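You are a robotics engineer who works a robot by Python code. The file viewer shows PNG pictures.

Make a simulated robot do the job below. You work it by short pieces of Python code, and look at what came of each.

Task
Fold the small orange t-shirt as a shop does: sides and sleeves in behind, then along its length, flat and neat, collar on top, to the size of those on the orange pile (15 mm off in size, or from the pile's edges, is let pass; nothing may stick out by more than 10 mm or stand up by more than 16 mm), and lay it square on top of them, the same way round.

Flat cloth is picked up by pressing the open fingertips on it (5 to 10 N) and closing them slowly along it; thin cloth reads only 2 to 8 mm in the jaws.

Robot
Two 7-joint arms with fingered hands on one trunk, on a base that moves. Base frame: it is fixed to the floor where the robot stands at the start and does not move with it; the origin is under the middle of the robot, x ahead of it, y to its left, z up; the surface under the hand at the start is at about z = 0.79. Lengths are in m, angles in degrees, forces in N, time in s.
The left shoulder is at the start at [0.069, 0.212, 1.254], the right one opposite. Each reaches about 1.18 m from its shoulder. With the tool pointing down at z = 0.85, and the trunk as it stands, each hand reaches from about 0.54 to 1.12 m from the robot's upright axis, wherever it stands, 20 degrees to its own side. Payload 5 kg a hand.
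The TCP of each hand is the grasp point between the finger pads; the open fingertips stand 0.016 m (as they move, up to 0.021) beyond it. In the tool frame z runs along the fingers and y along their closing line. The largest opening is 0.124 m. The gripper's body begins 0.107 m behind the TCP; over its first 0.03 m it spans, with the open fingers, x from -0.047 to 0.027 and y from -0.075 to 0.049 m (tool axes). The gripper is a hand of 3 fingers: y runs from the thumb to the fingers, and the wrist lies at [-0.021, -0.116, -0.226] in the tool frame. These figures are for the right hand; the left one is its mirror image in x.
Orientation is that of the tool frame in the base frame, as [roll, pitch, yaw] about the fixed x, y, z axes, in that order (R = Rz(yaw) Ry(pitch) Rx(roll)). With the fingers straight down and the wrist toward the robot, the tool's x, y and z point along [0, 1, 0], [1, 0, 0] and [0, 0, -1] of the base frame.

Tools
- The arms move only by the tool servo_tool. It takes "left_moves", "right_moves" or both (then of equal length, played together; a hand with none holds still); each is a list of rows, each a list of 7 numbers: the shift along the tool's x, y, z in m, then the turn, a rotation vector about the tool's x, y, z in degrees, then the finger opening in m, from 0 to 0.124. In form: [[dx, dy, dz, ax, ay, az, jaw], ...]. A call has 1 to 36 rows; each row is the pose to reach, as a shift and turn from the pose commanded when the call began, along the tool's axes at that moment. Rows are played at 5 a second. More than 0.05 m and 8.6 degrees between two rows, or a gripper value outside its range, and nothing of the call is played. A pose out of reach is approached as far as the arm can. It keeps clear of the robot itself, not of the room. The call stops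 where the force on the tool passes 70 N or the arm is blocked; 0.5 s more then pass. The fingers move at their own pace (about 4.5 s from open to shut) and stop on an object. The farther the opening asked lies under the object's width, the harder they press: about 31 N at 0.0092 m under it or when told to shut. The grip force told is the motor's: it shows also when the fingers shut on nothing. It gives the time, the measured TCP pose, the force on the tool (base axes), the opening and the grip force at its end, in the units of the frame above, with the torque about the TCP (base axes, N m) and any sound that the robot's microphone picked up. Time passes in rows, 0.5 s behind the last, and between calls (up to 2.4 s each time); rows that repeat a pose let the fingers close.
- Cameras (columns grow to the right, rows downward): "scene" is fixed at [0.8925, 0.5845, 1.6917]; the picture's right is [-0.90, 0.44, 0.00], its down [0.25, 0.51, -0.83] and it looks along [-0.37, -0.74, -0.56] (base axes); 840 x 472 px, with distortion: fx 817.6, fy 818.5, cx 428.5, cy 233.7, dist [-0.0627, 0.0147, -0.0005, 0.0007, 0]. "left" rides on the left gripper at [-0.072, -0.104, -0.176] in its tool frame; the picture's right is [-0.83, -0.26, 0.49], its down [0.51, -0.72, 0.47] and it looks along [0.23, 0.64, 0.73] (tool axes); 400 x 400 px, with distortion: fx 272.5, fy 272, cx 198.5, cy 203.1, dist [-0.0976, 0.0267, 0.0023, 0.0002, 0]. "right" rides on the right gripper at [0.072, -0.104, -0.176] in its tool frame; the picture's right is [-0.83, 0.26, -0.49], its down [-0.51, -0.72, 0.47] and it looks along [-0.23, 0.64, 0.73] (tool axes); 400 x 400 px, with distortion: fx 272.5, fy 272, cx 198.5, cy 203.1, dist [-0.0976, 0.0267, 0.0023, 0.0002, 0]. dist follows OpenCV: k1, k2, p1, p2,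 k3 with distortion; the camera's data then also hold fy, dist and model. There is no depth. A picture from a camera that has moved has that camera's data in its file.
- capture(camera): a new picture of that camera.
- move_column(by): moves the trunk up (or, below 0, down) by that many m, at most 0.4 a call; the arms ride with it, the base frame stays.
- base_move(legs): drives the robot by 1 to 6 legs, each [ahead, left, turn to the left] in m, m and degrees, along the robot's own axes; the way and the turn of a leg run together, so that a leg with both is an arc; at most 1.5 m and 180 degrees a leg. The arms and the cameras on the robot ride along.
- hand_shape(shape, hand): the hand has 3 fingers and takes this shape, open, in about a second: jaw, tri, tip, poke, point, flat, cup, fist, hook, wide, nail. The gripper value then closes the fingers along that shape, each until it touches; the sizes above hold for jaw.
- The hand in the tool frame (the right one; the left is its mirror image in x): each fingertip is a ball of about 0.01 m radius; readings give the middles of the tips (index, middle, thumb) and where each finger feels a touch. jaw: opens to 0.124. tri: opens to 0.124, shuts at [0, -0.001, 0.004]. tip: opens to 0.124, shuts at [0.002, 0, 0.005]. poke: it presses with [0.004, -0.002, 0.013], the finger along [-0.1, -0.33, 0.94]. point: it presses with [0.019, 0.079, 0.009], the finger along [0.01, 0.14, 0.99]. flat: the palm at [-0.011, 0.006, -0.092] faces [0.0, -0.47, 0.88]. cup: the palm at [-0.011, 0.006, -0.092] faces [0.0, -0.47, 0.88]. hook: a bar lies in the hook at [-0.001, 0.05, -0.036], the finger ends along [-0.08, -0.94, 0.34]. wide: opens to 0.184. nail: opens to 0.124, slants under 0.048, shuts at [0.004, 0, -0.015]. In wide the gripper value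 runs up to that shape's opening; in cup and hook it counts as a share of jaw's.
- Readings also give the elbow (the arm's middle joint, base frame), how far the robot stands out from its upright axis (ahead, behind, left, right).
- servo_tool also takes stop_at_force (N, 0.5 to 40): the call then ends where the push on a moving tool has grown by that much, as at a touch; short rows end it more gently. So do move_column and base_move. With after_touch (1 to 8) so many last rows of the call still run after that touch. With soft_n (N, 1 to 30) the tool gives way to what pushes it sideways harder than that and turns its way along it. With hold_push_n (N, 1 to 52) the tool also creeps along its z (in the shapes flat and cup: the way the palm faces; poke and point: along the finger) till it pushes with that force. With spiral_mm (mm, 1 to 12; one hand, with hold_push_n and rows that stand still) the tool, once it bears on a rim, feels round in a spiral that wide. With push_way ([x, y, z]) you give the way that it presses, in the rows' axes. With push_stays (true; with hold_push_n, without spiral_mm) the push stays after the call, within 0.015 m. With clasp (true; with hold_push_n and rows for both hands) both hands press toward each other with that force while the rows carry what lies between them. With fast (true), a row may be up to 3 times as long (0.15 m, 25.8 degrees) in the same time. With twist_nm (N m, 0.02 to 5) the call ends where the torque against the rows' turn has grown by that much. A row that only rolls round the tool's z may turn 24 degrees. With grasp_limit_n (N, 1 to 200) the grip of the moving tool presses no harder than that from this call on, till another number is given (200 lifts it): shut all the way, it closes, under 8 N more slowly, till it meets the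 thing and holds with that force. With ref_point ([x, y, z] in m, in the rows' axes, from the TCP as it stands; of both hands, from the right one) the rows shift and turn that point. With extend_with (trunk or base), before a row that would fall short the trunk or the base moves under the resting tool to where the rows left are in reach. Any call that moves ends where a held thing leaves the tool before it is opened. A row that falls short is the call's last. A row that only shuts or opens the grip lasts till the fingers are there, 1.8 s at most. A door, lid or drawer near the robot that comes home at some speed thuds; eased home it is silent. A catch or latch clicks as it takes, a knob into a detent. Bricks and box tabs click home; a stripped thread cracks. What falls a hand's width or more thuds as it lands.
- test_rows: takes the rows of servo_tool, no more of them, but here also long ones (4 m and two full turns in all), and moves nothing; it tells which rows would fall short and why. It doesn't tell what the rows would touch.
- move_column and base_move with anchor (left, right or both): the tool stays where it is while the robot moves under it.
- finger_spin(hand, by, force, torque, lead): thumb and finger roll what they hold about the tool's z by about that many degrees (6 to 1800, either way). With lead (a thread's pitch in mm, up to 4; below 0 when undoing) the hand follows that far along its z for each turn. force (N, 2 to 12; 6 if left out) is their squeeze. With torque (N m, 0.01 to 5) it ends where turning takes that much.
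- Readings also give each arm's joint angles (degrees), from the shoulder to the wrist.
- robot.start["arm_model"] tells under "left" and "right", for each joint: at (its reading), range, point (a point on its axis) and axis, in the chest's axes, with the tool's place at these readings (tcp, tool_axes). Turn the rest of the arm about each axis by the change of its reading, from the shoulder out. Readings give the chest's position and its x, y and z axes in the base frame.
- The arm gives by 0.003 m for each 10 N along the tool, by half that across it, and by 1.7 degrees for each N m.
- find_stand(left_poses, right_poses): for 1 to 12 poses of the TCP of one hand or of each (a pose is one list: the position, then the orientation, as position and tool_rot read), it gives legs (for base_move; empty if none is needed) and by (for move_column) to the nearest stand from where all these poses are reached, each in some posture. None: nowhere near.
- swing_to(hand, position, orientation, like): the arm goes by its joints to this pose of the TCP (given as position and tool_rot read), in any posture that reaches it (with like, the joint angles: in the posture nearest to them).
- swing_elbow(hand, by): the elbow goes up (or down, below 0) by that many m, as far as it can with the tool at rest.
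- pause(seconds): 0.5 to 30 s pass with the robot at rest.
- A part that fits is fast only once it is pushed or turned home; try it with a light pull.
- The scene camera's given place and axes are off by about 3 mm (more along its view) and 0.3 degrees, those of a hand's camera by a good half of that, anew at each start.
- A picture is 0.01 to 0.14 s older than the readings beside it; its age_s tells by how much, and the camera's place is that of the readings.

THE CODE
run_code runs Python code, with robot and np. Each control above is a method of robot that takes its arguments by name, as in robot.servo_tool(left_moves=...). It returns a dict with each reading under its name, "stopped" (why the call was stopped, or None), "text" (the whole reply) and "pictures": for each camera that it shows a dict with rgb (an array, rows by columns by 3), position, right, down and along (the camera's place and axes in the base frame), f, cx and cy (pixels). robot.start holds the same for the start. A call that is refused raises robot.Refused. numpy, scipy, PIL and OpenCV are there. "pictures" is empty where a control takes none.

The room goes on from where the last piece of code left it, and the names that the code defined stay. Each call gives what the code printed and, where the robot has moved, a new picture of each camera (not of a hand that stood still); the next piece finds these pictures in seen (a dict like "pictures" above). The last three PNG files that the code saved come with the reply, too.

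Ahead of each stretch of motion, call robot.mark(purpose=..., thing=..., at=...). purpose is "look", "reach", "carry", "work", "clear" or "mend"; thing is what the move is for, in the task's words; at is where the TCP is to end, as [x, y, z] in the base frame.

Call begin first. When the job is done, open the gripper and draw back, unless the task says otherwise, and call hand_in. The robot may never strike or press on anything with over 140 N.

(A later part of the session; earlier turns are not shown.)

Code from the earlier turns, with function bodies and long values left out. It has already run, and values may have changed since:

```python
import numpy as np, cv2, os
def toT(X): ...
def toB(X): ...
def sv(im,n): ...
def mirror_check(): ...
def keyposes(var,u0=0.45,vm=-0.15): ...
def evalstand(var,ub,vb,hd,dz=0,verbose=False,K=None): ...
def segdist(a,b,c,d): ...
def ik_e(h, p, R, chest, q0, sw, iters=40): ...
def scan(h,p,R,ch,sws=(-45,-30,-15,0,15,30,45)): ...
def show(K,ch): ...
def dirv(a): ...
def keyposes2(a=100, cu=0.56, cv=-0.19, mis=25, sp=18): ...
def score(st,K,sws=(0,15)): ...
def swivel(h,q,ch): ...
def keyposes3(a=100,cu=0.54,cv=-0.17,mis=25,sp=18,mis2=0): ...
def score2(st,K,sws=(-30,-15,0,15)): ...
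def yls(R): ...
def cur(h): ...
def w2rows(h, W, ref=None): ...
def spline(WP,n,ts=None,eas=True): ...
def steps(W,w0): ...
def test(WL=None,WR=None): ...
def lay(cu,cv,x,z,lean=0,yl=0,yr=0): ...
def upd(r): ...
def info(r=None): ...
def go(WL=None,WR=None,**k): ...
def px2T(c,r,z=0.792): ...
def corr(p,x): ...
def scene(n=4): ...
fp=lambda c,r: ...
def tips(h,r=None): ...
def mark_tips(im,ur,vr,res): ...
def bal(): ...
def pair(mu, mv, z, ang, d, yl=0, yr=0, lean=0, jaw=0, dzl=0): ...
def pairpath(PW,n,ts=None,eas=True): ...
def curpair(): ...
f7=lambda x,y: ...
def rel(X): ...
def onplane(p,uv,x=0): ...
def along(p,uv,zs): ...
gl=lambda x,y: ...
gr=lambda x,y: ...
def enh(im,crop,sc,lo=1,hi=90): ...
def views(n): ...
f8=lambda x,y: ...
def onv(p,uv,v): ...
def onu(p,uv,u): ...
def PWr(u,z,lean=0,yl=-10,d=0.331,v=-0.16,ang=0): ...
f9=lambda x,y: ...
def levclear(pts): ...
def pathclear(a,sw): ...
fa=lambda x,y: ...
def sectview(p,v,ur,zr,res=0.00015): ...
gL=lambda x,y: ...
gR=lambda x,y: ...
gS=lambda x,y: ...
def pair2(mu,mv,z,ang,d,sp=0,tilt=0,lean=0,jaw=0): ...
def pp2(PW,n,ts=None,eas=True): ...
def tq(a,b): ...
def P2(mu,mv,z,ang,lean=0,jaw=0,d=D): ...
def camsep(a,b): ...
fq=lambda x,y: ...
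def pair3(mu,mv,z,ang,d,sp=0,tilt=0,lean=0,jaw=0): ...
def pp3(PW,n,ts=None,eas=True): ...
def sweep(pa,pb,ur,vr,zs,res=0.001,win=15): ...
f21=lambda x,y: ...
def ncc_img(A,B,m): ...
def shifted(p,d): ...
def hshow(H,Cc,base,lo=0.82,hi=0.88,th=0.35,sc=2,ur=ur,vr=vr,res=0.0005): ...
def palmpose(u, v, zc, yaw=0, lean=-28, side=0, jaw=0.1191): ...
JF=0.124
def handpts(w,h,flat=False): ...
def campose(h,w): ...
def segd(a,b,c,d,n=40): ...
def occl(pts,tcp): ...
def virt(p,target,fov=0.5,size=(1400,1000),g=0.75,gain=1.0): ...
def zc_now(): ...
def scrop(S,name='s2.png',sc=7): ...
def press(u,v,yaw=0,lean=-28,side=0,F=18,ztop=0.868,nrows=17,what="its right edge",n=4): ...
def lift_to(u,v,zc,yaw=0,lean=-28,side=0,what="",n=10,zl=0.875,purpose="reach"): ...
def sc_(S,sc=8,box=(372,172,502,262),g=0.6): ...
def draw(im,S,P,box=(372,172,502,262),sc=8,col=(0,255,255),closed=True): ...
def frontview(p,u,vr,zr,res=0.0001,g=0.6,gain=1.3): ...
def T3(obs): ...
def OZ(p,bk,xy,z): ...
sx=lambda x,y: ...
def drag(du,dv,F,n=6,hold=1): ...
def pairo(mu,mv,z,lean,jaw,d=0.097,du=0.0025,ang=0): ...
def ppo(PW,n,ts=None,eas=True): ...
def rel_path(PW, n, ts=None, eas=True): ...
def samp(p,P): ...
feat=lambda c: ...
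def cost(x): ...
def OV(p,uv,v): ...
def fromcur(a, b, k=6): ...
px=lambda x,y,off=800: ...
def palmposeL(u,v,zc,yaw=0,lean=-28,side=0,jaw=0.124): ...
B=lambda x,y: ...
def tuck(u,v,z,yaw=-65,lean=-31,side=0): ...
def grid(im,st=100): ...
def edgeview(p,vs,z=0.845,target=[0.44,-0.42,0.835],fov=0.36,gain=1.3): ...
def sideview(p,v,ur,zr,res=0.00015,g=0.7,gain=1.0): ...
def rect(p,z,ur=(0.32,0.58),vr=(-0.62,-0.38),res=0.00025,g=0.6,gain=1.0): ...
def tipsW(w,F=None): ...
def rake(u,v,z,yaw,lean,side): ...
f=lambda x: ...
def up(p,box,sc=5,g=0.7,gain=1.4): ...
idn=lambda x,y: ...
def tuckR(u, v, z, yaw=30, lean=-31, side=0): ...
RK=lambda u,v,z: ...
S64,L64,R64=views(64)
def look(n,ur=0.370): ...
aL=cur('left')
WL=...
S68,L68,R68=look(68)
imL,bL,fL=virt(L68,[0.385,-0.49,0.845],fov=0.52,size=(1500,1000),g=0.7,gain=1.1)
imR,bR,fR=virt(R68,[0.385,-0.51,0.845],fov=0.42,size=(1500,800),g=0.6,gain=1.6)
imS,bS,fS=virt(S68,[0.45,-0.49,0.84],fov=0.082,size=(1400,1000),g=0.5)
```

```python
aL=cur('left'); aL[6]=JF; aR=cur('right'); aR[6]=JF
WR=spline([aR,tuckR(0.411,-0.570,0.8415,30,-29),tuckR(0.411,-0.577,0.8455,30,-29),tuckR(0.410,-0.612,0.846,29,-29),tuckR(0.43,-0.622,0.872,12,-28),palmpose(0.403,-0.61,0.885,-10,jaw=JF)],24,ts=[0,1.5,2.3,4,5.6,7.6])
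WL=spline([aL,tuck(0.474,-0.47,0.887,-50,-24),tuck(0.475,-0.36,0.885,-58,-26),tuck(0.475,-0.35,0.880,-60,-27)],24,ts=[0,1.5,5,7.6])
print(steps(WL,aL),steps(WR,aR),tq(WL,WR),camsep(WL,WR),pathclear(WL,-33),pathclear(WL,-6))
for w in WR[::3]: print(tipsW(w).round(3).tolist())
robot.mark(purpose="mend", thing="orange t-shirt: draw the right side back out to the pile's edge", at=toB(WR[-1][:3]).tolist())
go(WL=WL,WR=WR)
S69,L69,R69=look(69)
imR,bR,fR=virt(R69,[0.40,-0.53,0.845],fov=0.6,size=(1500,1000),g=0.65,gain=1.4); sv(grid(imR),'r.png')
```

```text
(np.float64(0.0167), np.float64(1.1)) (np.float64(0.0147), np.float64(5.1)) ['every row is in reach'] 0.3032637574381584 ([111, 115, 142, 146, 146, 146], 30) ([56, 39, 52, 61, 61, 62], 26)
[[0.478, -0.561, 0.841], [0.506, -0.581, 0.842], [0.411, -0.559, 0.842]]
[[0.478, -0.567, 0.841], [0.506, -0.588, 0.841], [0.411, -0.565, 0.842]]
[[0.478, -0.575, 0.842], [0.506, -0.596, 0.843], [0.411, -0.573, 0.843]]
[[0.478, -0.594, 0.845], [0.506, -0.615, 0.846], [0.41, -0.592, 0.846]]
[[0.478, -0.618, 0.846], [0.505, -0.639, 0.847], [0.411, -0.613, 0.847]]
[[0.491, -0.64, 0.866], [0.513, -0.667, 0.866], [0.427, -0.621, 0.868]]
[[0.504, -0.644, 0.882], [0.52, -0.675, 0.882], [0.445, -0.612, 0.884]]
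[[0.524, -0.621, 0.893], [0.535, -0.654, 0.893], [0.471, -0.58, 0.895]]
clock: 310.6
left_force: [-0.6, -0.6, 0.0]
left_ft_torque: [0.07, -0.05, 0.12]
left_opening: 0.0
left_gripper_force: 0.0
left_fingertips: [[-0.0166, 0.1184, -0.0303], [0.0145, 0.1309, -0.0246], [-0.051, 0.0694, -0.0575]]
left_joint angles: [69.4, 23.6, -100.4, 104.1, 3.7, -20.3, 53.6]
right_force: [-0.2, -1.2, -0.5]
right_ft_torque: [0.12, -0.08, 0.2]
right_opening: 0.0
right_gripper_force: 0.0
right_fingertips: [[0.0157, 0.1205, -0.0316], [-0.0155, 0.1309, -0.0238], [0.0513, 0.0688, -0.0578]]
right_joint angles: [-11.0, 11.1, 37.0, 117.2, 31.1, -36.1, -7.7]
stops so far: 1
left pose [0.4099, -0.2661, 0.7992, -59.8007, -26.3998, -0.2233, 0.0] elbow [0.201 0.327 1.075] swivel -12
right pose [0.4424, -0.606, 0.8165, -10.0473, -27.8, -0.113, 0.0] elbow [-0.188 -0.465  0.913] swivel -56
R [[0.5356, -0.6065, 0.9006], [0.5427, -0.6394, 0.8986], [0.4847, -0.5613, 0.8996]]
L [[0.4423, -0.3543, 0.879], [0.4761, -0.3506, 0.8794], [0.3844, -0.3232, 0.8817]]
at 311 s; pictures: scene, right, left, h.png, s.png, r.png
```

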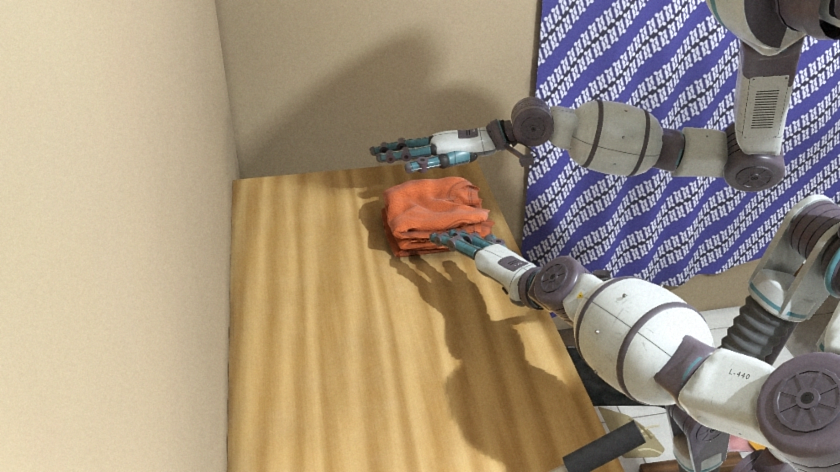

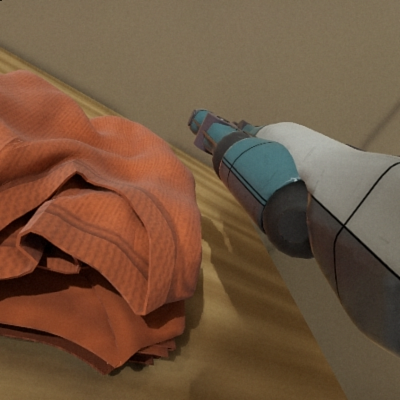

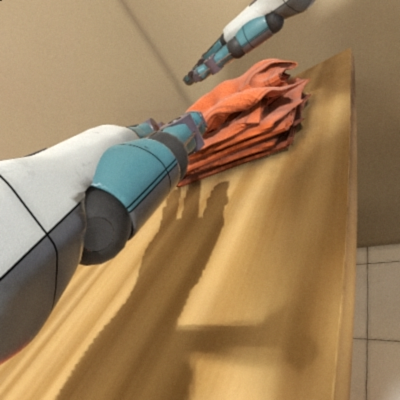

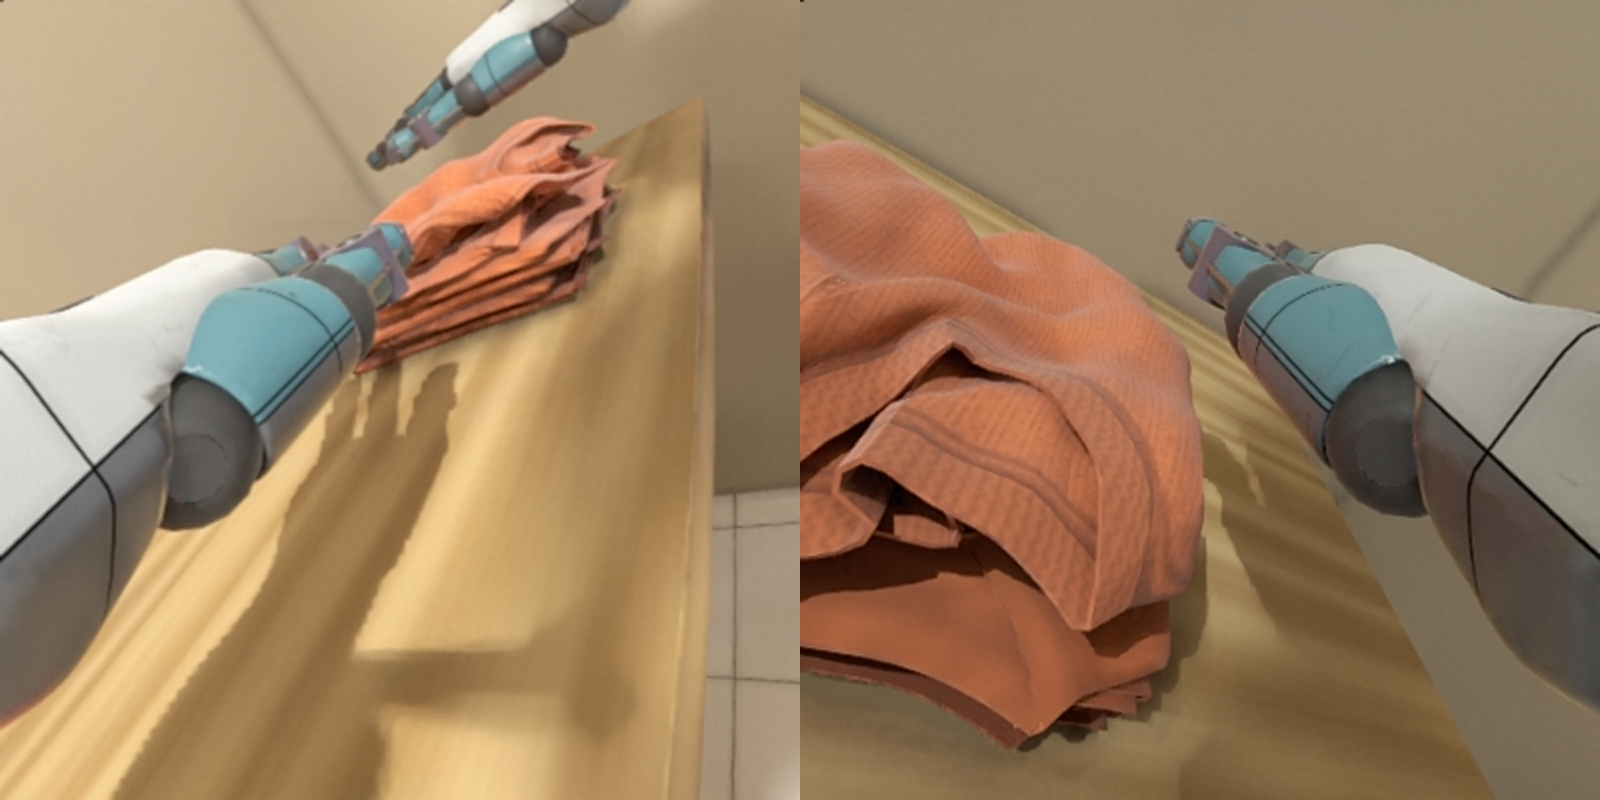

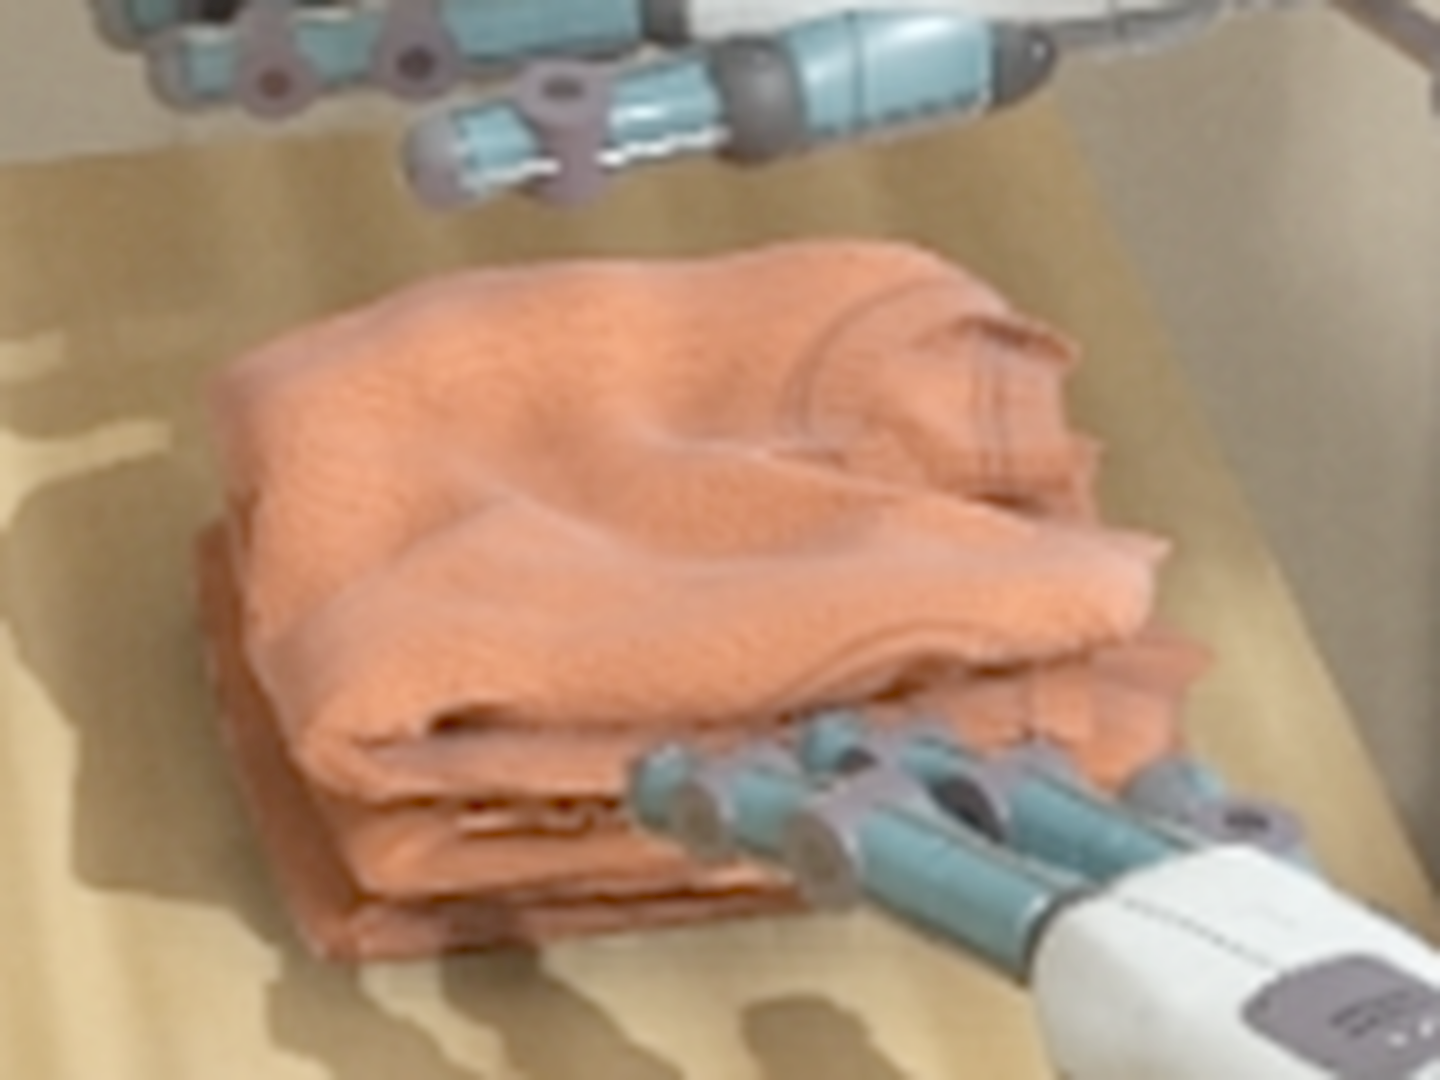

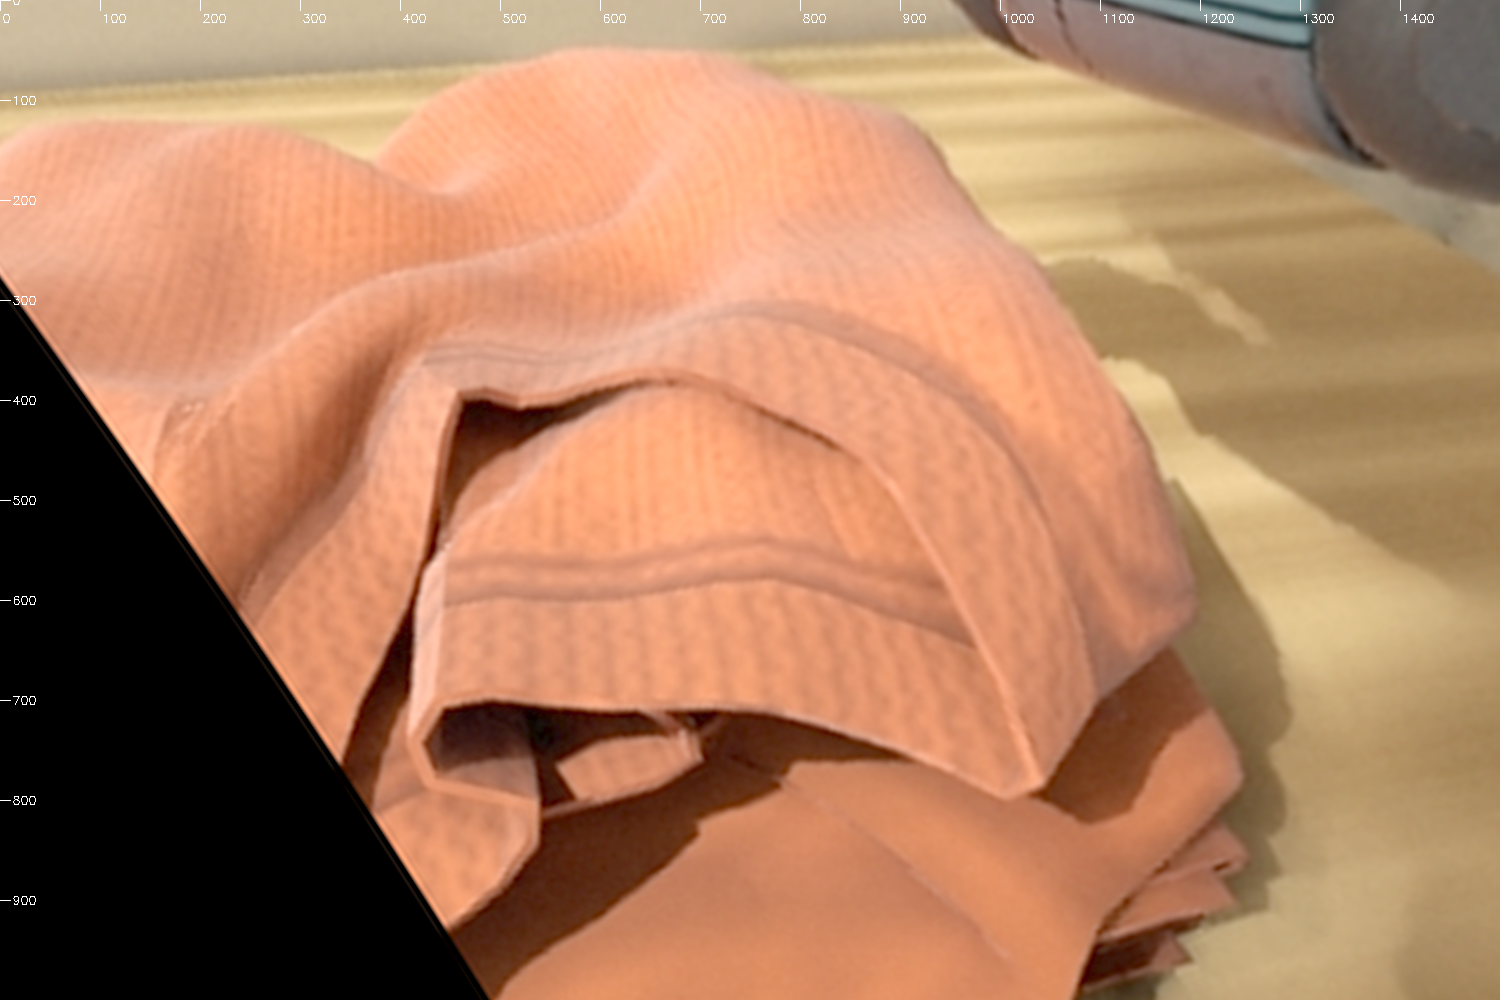

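```python
imS,bS,fS=virt(S69,[0.45,-0.49,0.84],fov=0.082,size=(1400,1000),g=0.55); sv(grid(imS),'s.png')
for nm,xy,z in [('R corner',(1195,605),0.842),('R edge a',(1165,480),0.85),('R edge b',(1040,265),0.85),('R edge c',(935,140),0.85),('R tip',(1020,795),0.848),('pile R sh',(1243,775),0.824)]:
    print(nm,[OZ(R69,bR,xy,zz).tolist() for zz in (z-0.005,z,z+0.005)])
imL,bL,fL=virt(L69,[0.39,-0.47,0.845],fov=0.3,size=(1400,900),g=0.75); sv(grid(imL),'l.png')
```

```text
R corner [[0.3801, -0.5768, 0.837], [0.3745, -0.5726, 0.842], [0.3689, -0.5684, 0.847]]
R edge a [[0.3936, -0.5787, 0.845], [0.3866, -0.5739, 0.85], [0.3796, -0.5692, 0.855]]
R edge b [[0.4573, -0.5905, 0.845], [0.4462, -0.5851, 0.85], [0.4351, -0.5796, 0.855]]
R edge c [[0.5231, -0.5961, 0.845], [0.5078, -0.5902, 0.85], [0.4926, -0.5844, 0.855]]
R tip [[0.3524, -0.5434, 0.843], [0.3481, -0.541, 0.848], [0.3438, -0.5386, 0.853]]
pile R sh [[0.3705, -0.5813, 0.819], [0.3663, -0.5776, 0.824], [0.3621, -0.5739, 0.829]]
at 311 s; pictures: s.png, l.png
```

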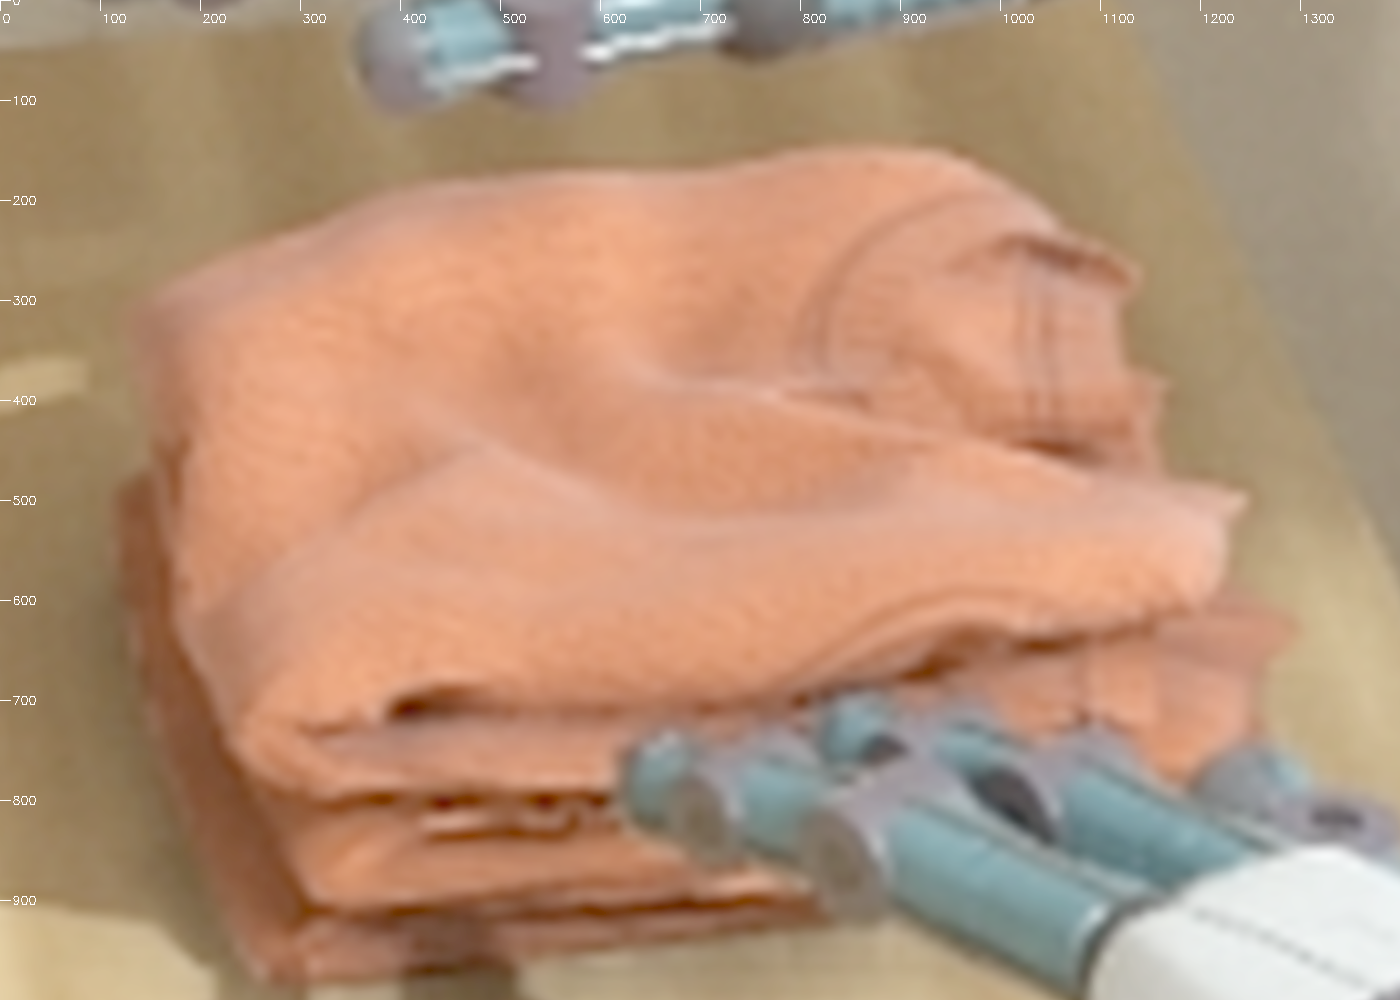

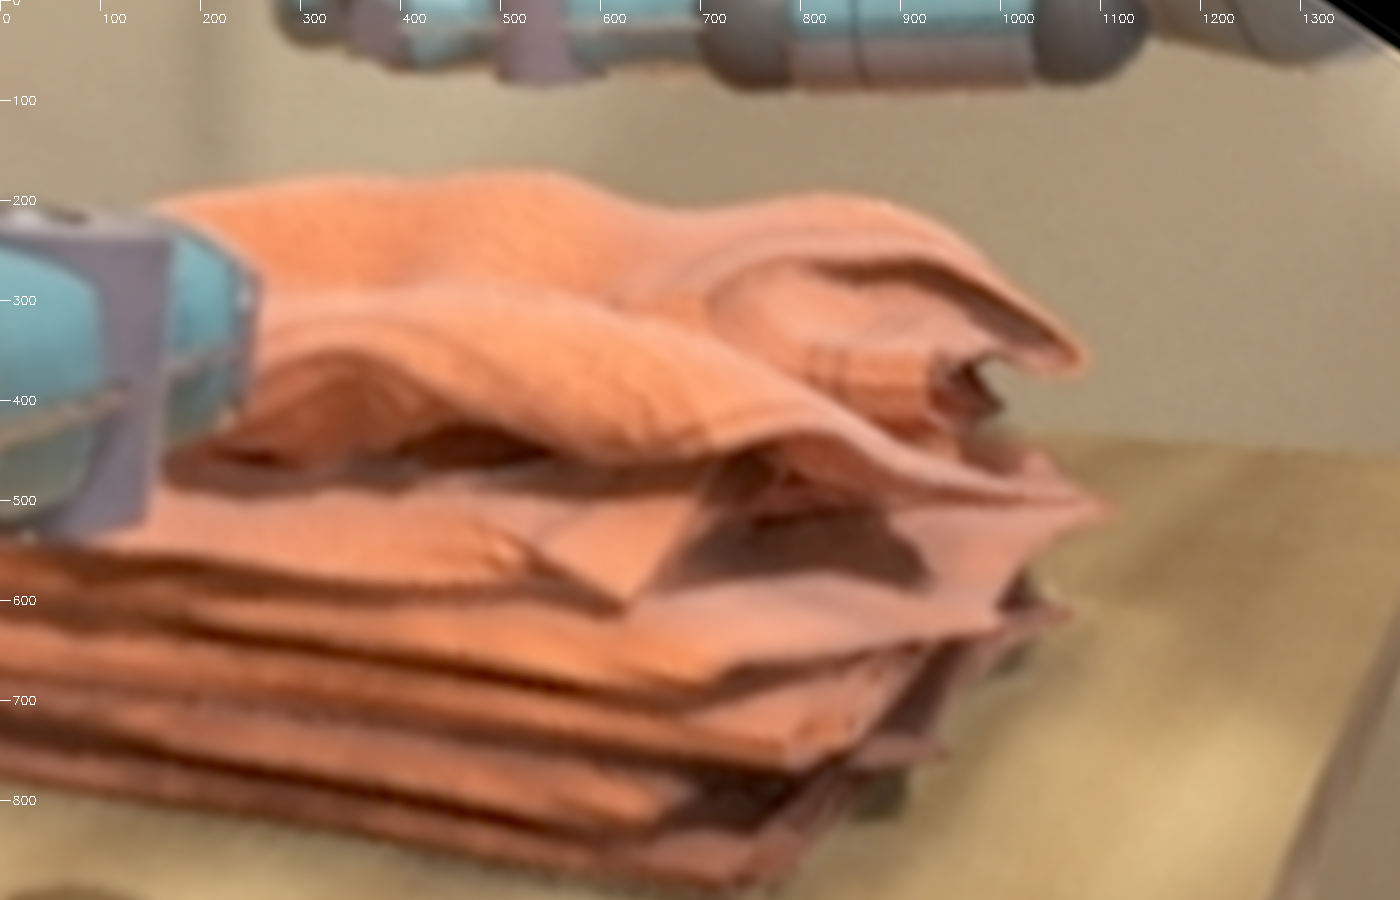

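```python
aL=cur('left'); aL[6]=JF; aR=cur('right'); aR[6]=JF
WR=spline([aR,palmpose(0.418,-0.597,0.873,-13,jaw=JF),palmpose(0.422,-0.599,0.858,-13,jaw=JF),palmpose(0.422,-0.603,0.8405,-13,jaw=JF)],11,ts=[0,1,2,3.2])
WL=spline([aL,tuck(0.452,-0.372,0.864,-63,-29),tuck(0.436,-0.398,0.8555,-66,-31)],11,ts=[0,1.6,3.2])
WR=np.vstack([WR,[WR[-1]]*2]); WL=np.vstack([WL,[WL[-1]]*2])
print(steps(WL,aL),steps(WR,aR),tq(WL,WR),camsep(WL,WR),pathclear(WL,-12))
robot.mark(purpose="work", thing="orange t-shirt: crease the right fold", at=toB(WR[-1][:3]).tolist())
go(WL=WL,WR=WR,stop_at_force=5)
S70,L70,R70=look(70); print(zc_now())
imR,bR,fR=virt(R70,[0.39,-0.53,0.84],fov=0.7,size=(1500,1000),g=0.65,gain=1.4); sv(grid(imR),'r.png')
```

```text
(np.float64(0.0071), np.float64(0.9)) (np.float64(0.0066), np.float64(1.0)) ['every row is in reach'] 0.32063144142028266 ([79, 81, 78], 41)
clock: 313.9
left_force: [-0.9, -0.5, 0.1]
left_mean force: [-0.93, -0.57, 0.16]
left_ft_torque: [0.09, -0.09, 0.15]
left_opening: 0.0
left_gripper_force: 0.0
left_fingertips: [[-0.0166, 0.1184, -0.0303], [0.0145, 0.1309, -0.0246], [-0.051, 0.0694, -0.0575]]
left_joint angles: [63.2, 20.1, -98.9, 98.4, -1.7, -11.3, 51.2]
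right_force: [-0.3, -0.9, 0.8]
right_mean force: [-0.34, -0.9, 0.79]
right_ft_torque: [0.15, -0.05, 0.16]
right_opening: 0.0
right_gripper_force: 0.1
right_fingertips: [[0.0157, 0.1205, -0.0316], [-0.0155, 0.1309, -0.0238], [0.0513, 0.0688, -0.0578]]
right_joint angles: [-10.8, 13.4, 30.9, 111.3, 19.7, -29.0, 4.6]
stops so far: 1
left pose [0.3821, -0.3133, 0.768, -66.1779, -31.3998, -0.2343, 0.0] elbow [0.183 0.295 1.033] swivel -17
right pose [0.462, -0.6007, 0.7709, -13.0077, -28.2998, 0.2271, 0.0] elbow [-0.179 -0.479  0.915] swivel -53
R [[0.5542, -0.606, 0.8559], [0.5598, -0.6393, 0.8539], [0.5057, -0.5584, 0.8546]]
L [[0.4015, -0.3979, 0.8556], [0.4354, -0.3979, 0.8571], [0.3475, -0.3605, 0.8534]]
[ 0.4221314  -0.60310876  0.83970971]
at 314 s; pictures: scene, right, left, h.png, s.png, r.png
```

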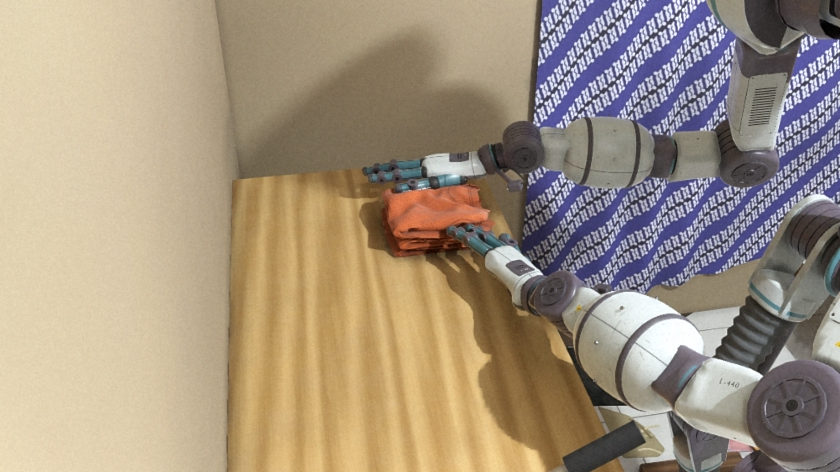

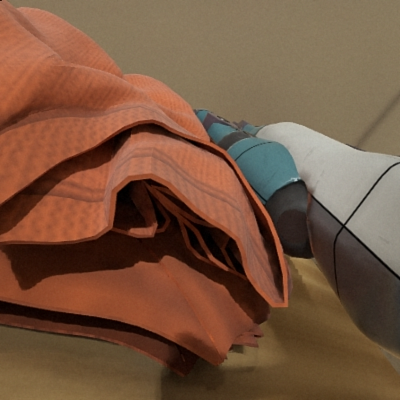

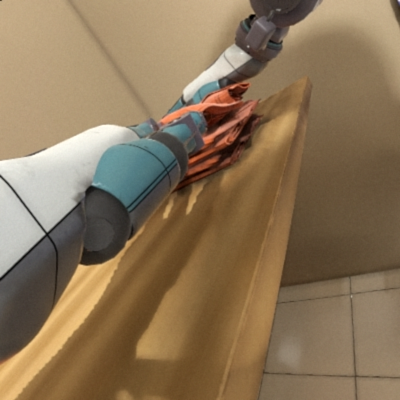

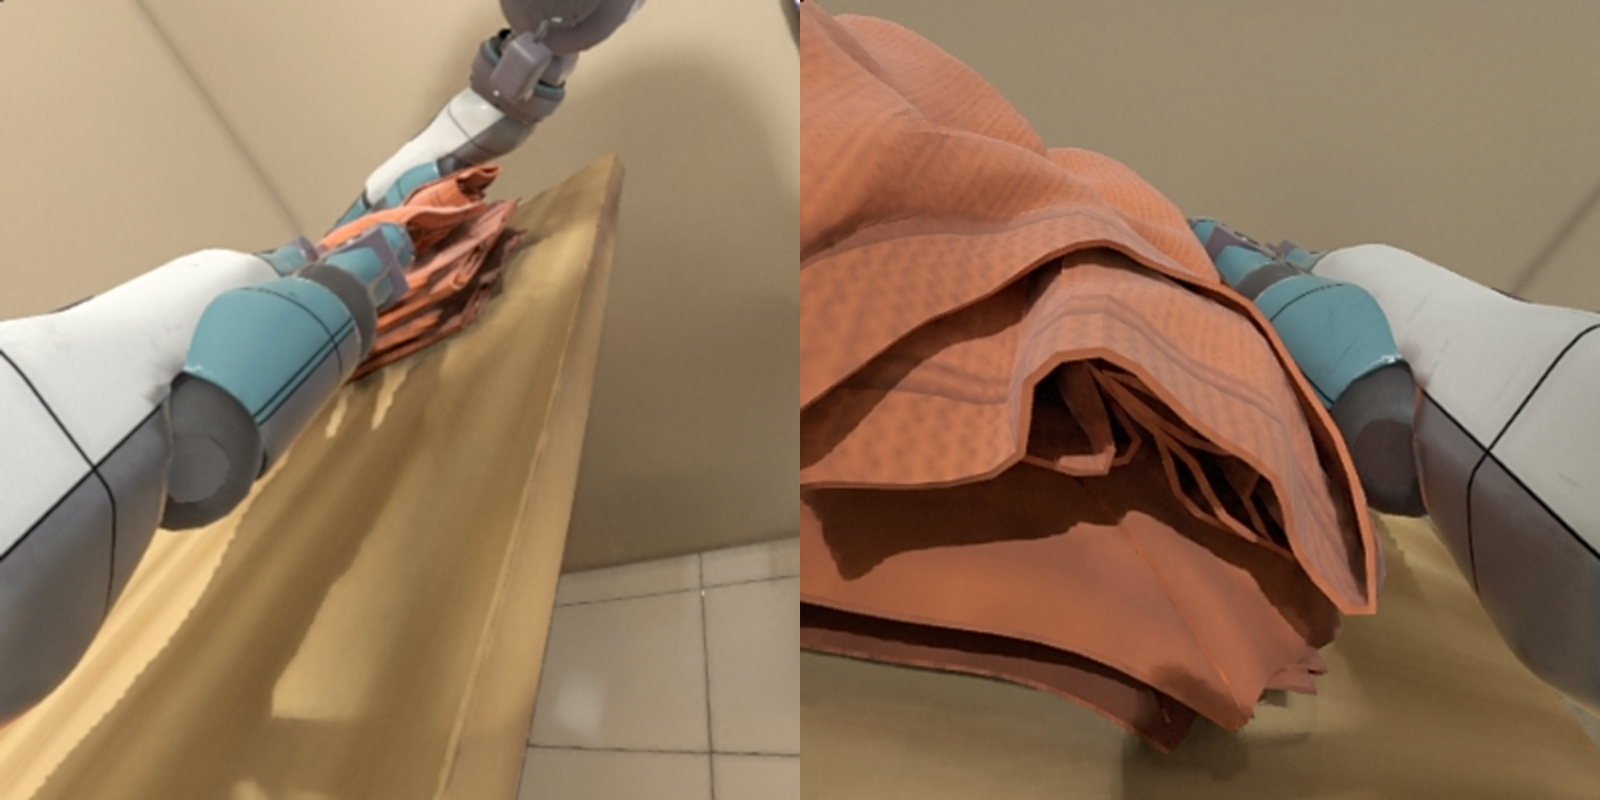

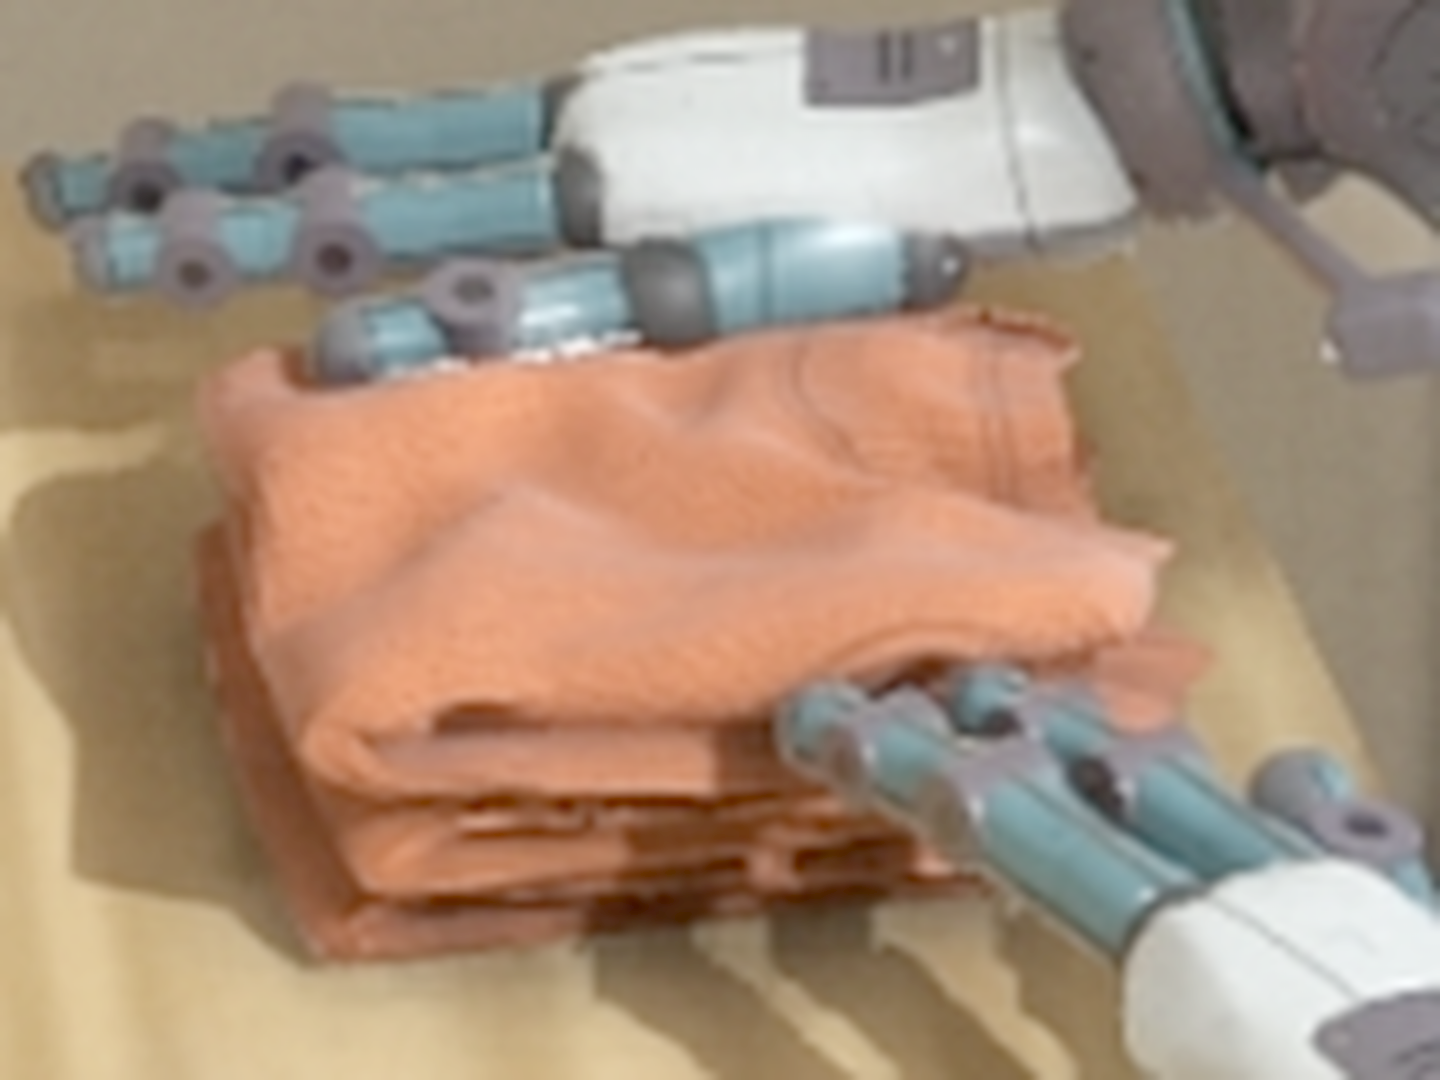

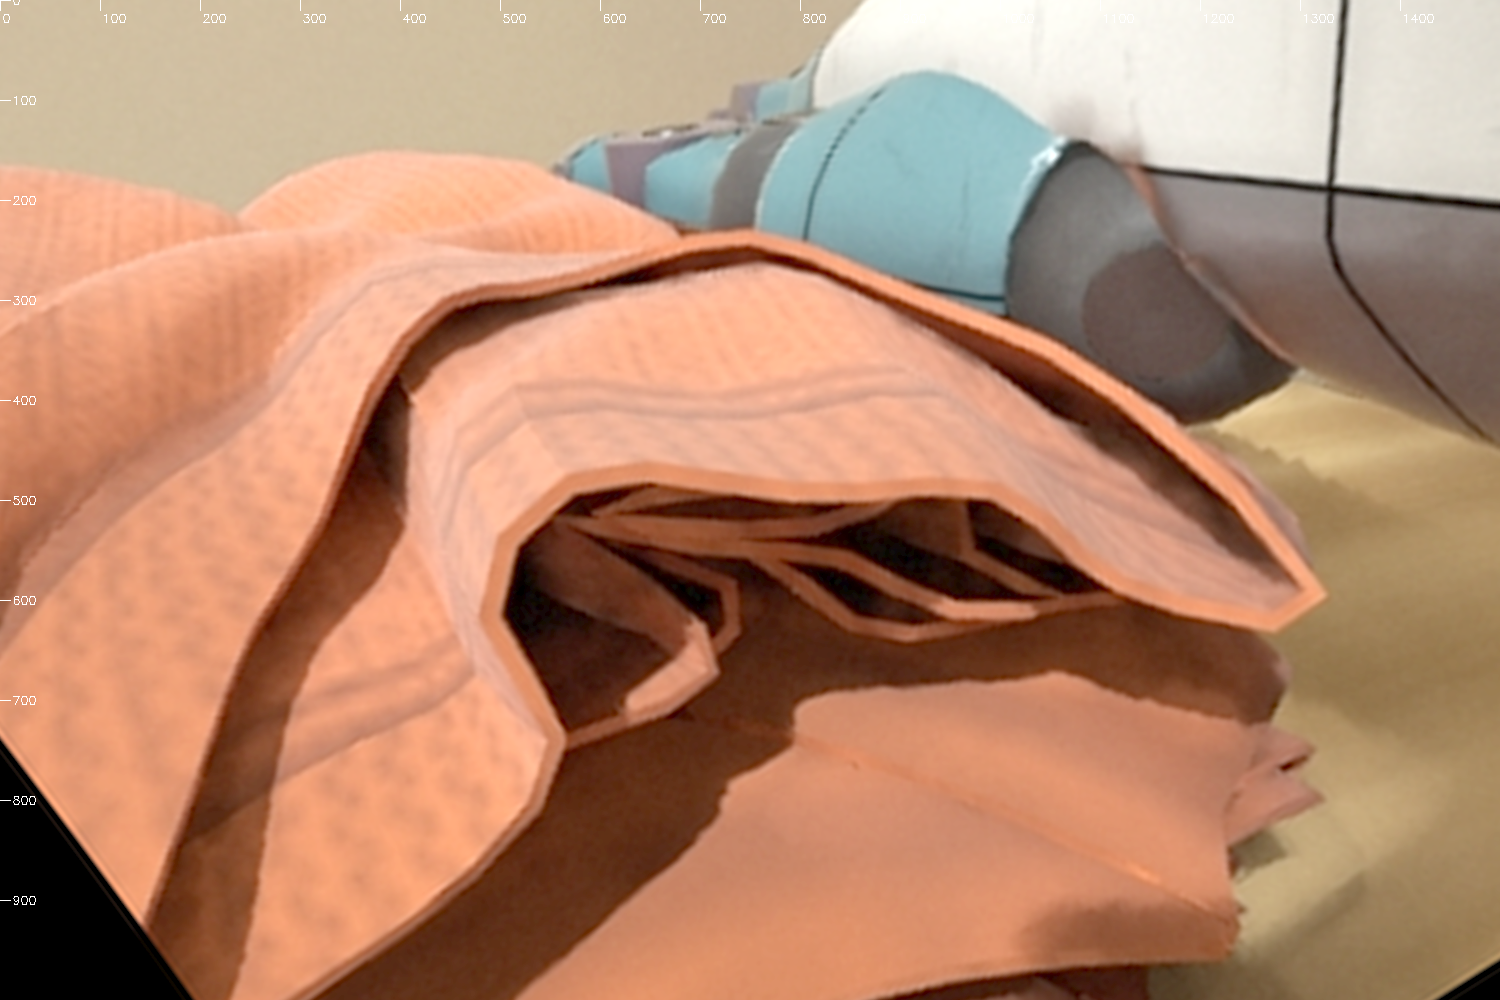

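```python
sv(frontview(R70,0.372,(-0.62,-0.45),(0.80,0.885),res=0.00012,g=0.6,gain=1.5),'f.png'); print(toT(R70['position']))
imL,bL,fL=virt(L70,[0.38,-0.50,0.845],fov=0.2,size=(1400,900),g=0.75); sv(grid(imL),'l.png')
```

```text
[ 0.3065462  -0.49105277  0.8771    ]
at 314 s; pictures: f.png, l.png
```

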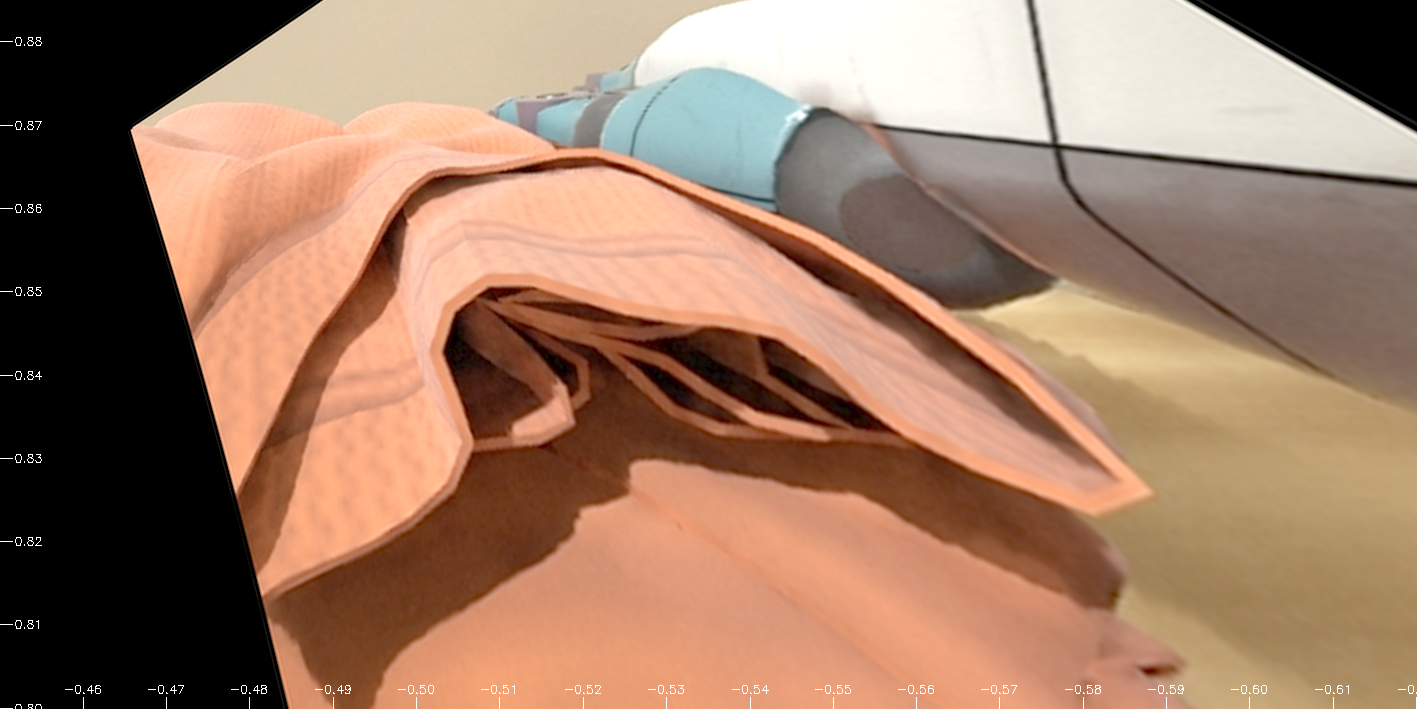

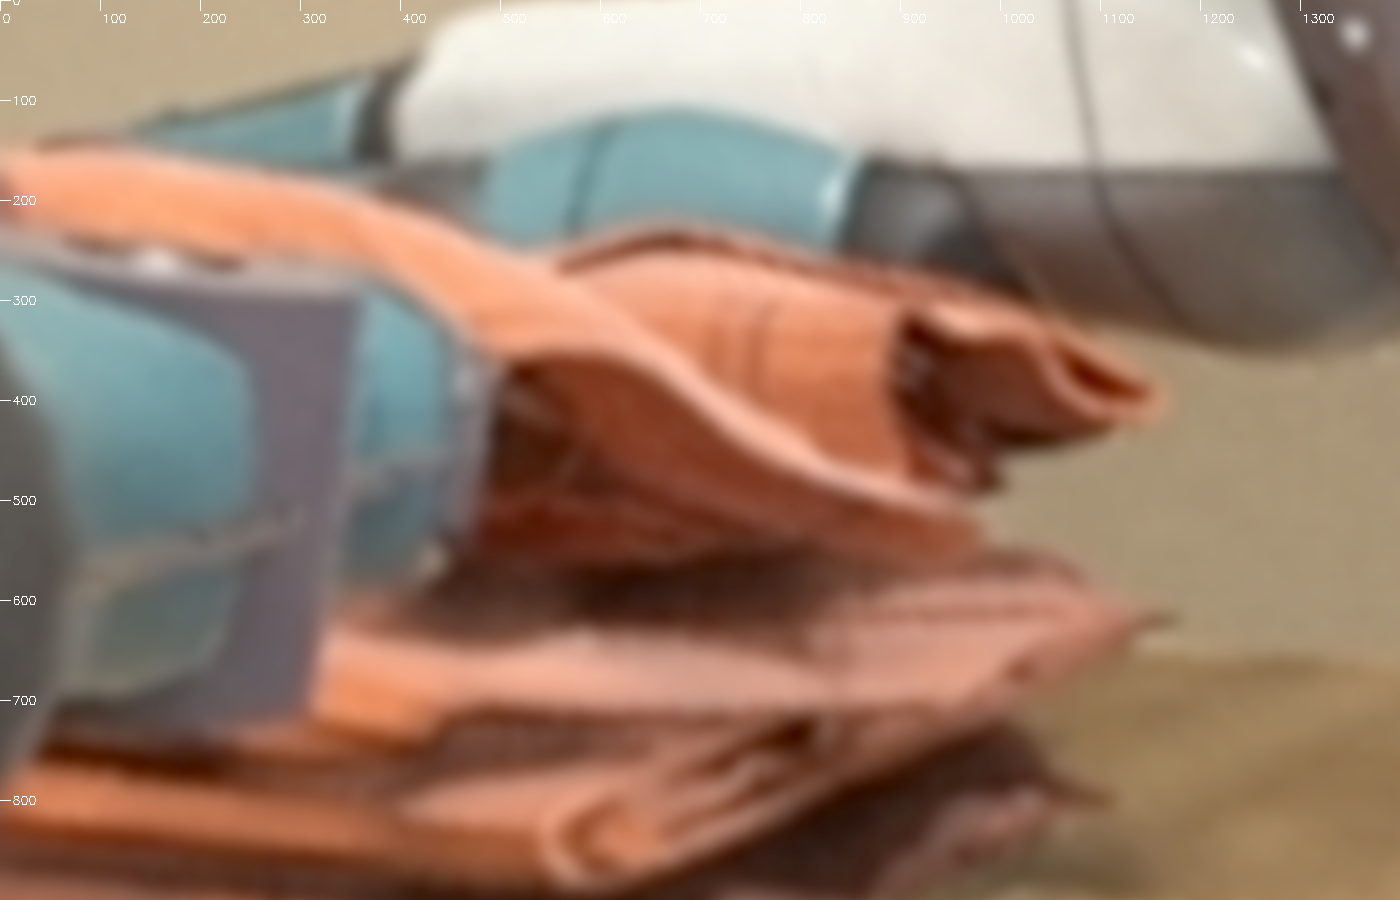

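```python
aL=cur('left'); aL[6]=JF
WL=spline([aL,tuck(0.437,-0.420,0.8545,-66,-31),tuck(0.438,-0.442,0.8545,-66,-31)],8)
robot.mark(purpose="work", thing="orange t-shirt: tuck left sleeve in behind", at=toB(WL[-1][:3]).tolist())
go(WL=WL)
S71,L71,R71=look(71)
imR,bR,fR=virt(R71,[0.39,-0.50,0.85],fov=0.7,size=(1500,1000),g=0.65,gain=1.3); sv(grid(imR),'r.png')
```

```text
clock: 315.8
left_force: [-0.6, -0.5, 0.3]
left_ft_torque: [0.07, -0.05, 0.14]
left_opening: 0.0
left_gripper_force: 0.1
left_fingertips: [[-0.0166, 0.1184, -0.0303], [0.0145, 0.1309, -0.0246], [-0.051, 0.0694, -0.0575]]
left_joint angles: [62.8, 15.1, -98.9, 95.3, -1.0, -13.6, 50.7]
right_force: [-0.4, -0.6, 0.8]
right_ft_torque: [0.12, -0.03, 0.13]
right_opening: 0.0
right_gripper_force: 0.1
right_fingertips: [[0.0157, 0.1205, -0.0316], [-0.0155, 0.1309, -0.0238], [0.0511, 0.07, -0.0581]]
right_joint angles: [-10.8, 13.4, 30.9, 111.4, 19.7, -29.1, 4.7]
stops so far: 1
left pose [0.3846, -0.3573, 0.7664, -66.2601, -30.9999, 0.1167, 0.0] elbow [0.196 0.256 1.024] swivel -20
right pose [0.4619, -0.6009, 0.7708, -13.0072, -28.1998, 0.2269, 0.0] elbow [-0.179 -0.479  0.915] swivel -53
R [[0.5543, -0.6063, 0.8556], [0.5599, -0.6396, 0.8536], [0.5066, -0.559, 0.8553]]
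L [[0.4039, -0.4427, 0.8533], [0.4379, -0.4426, 0.8549], [0.3498, -0.4053, 0.8513]]
at 316 s; pictures: scene, left, h.png, s.png, r.png
```

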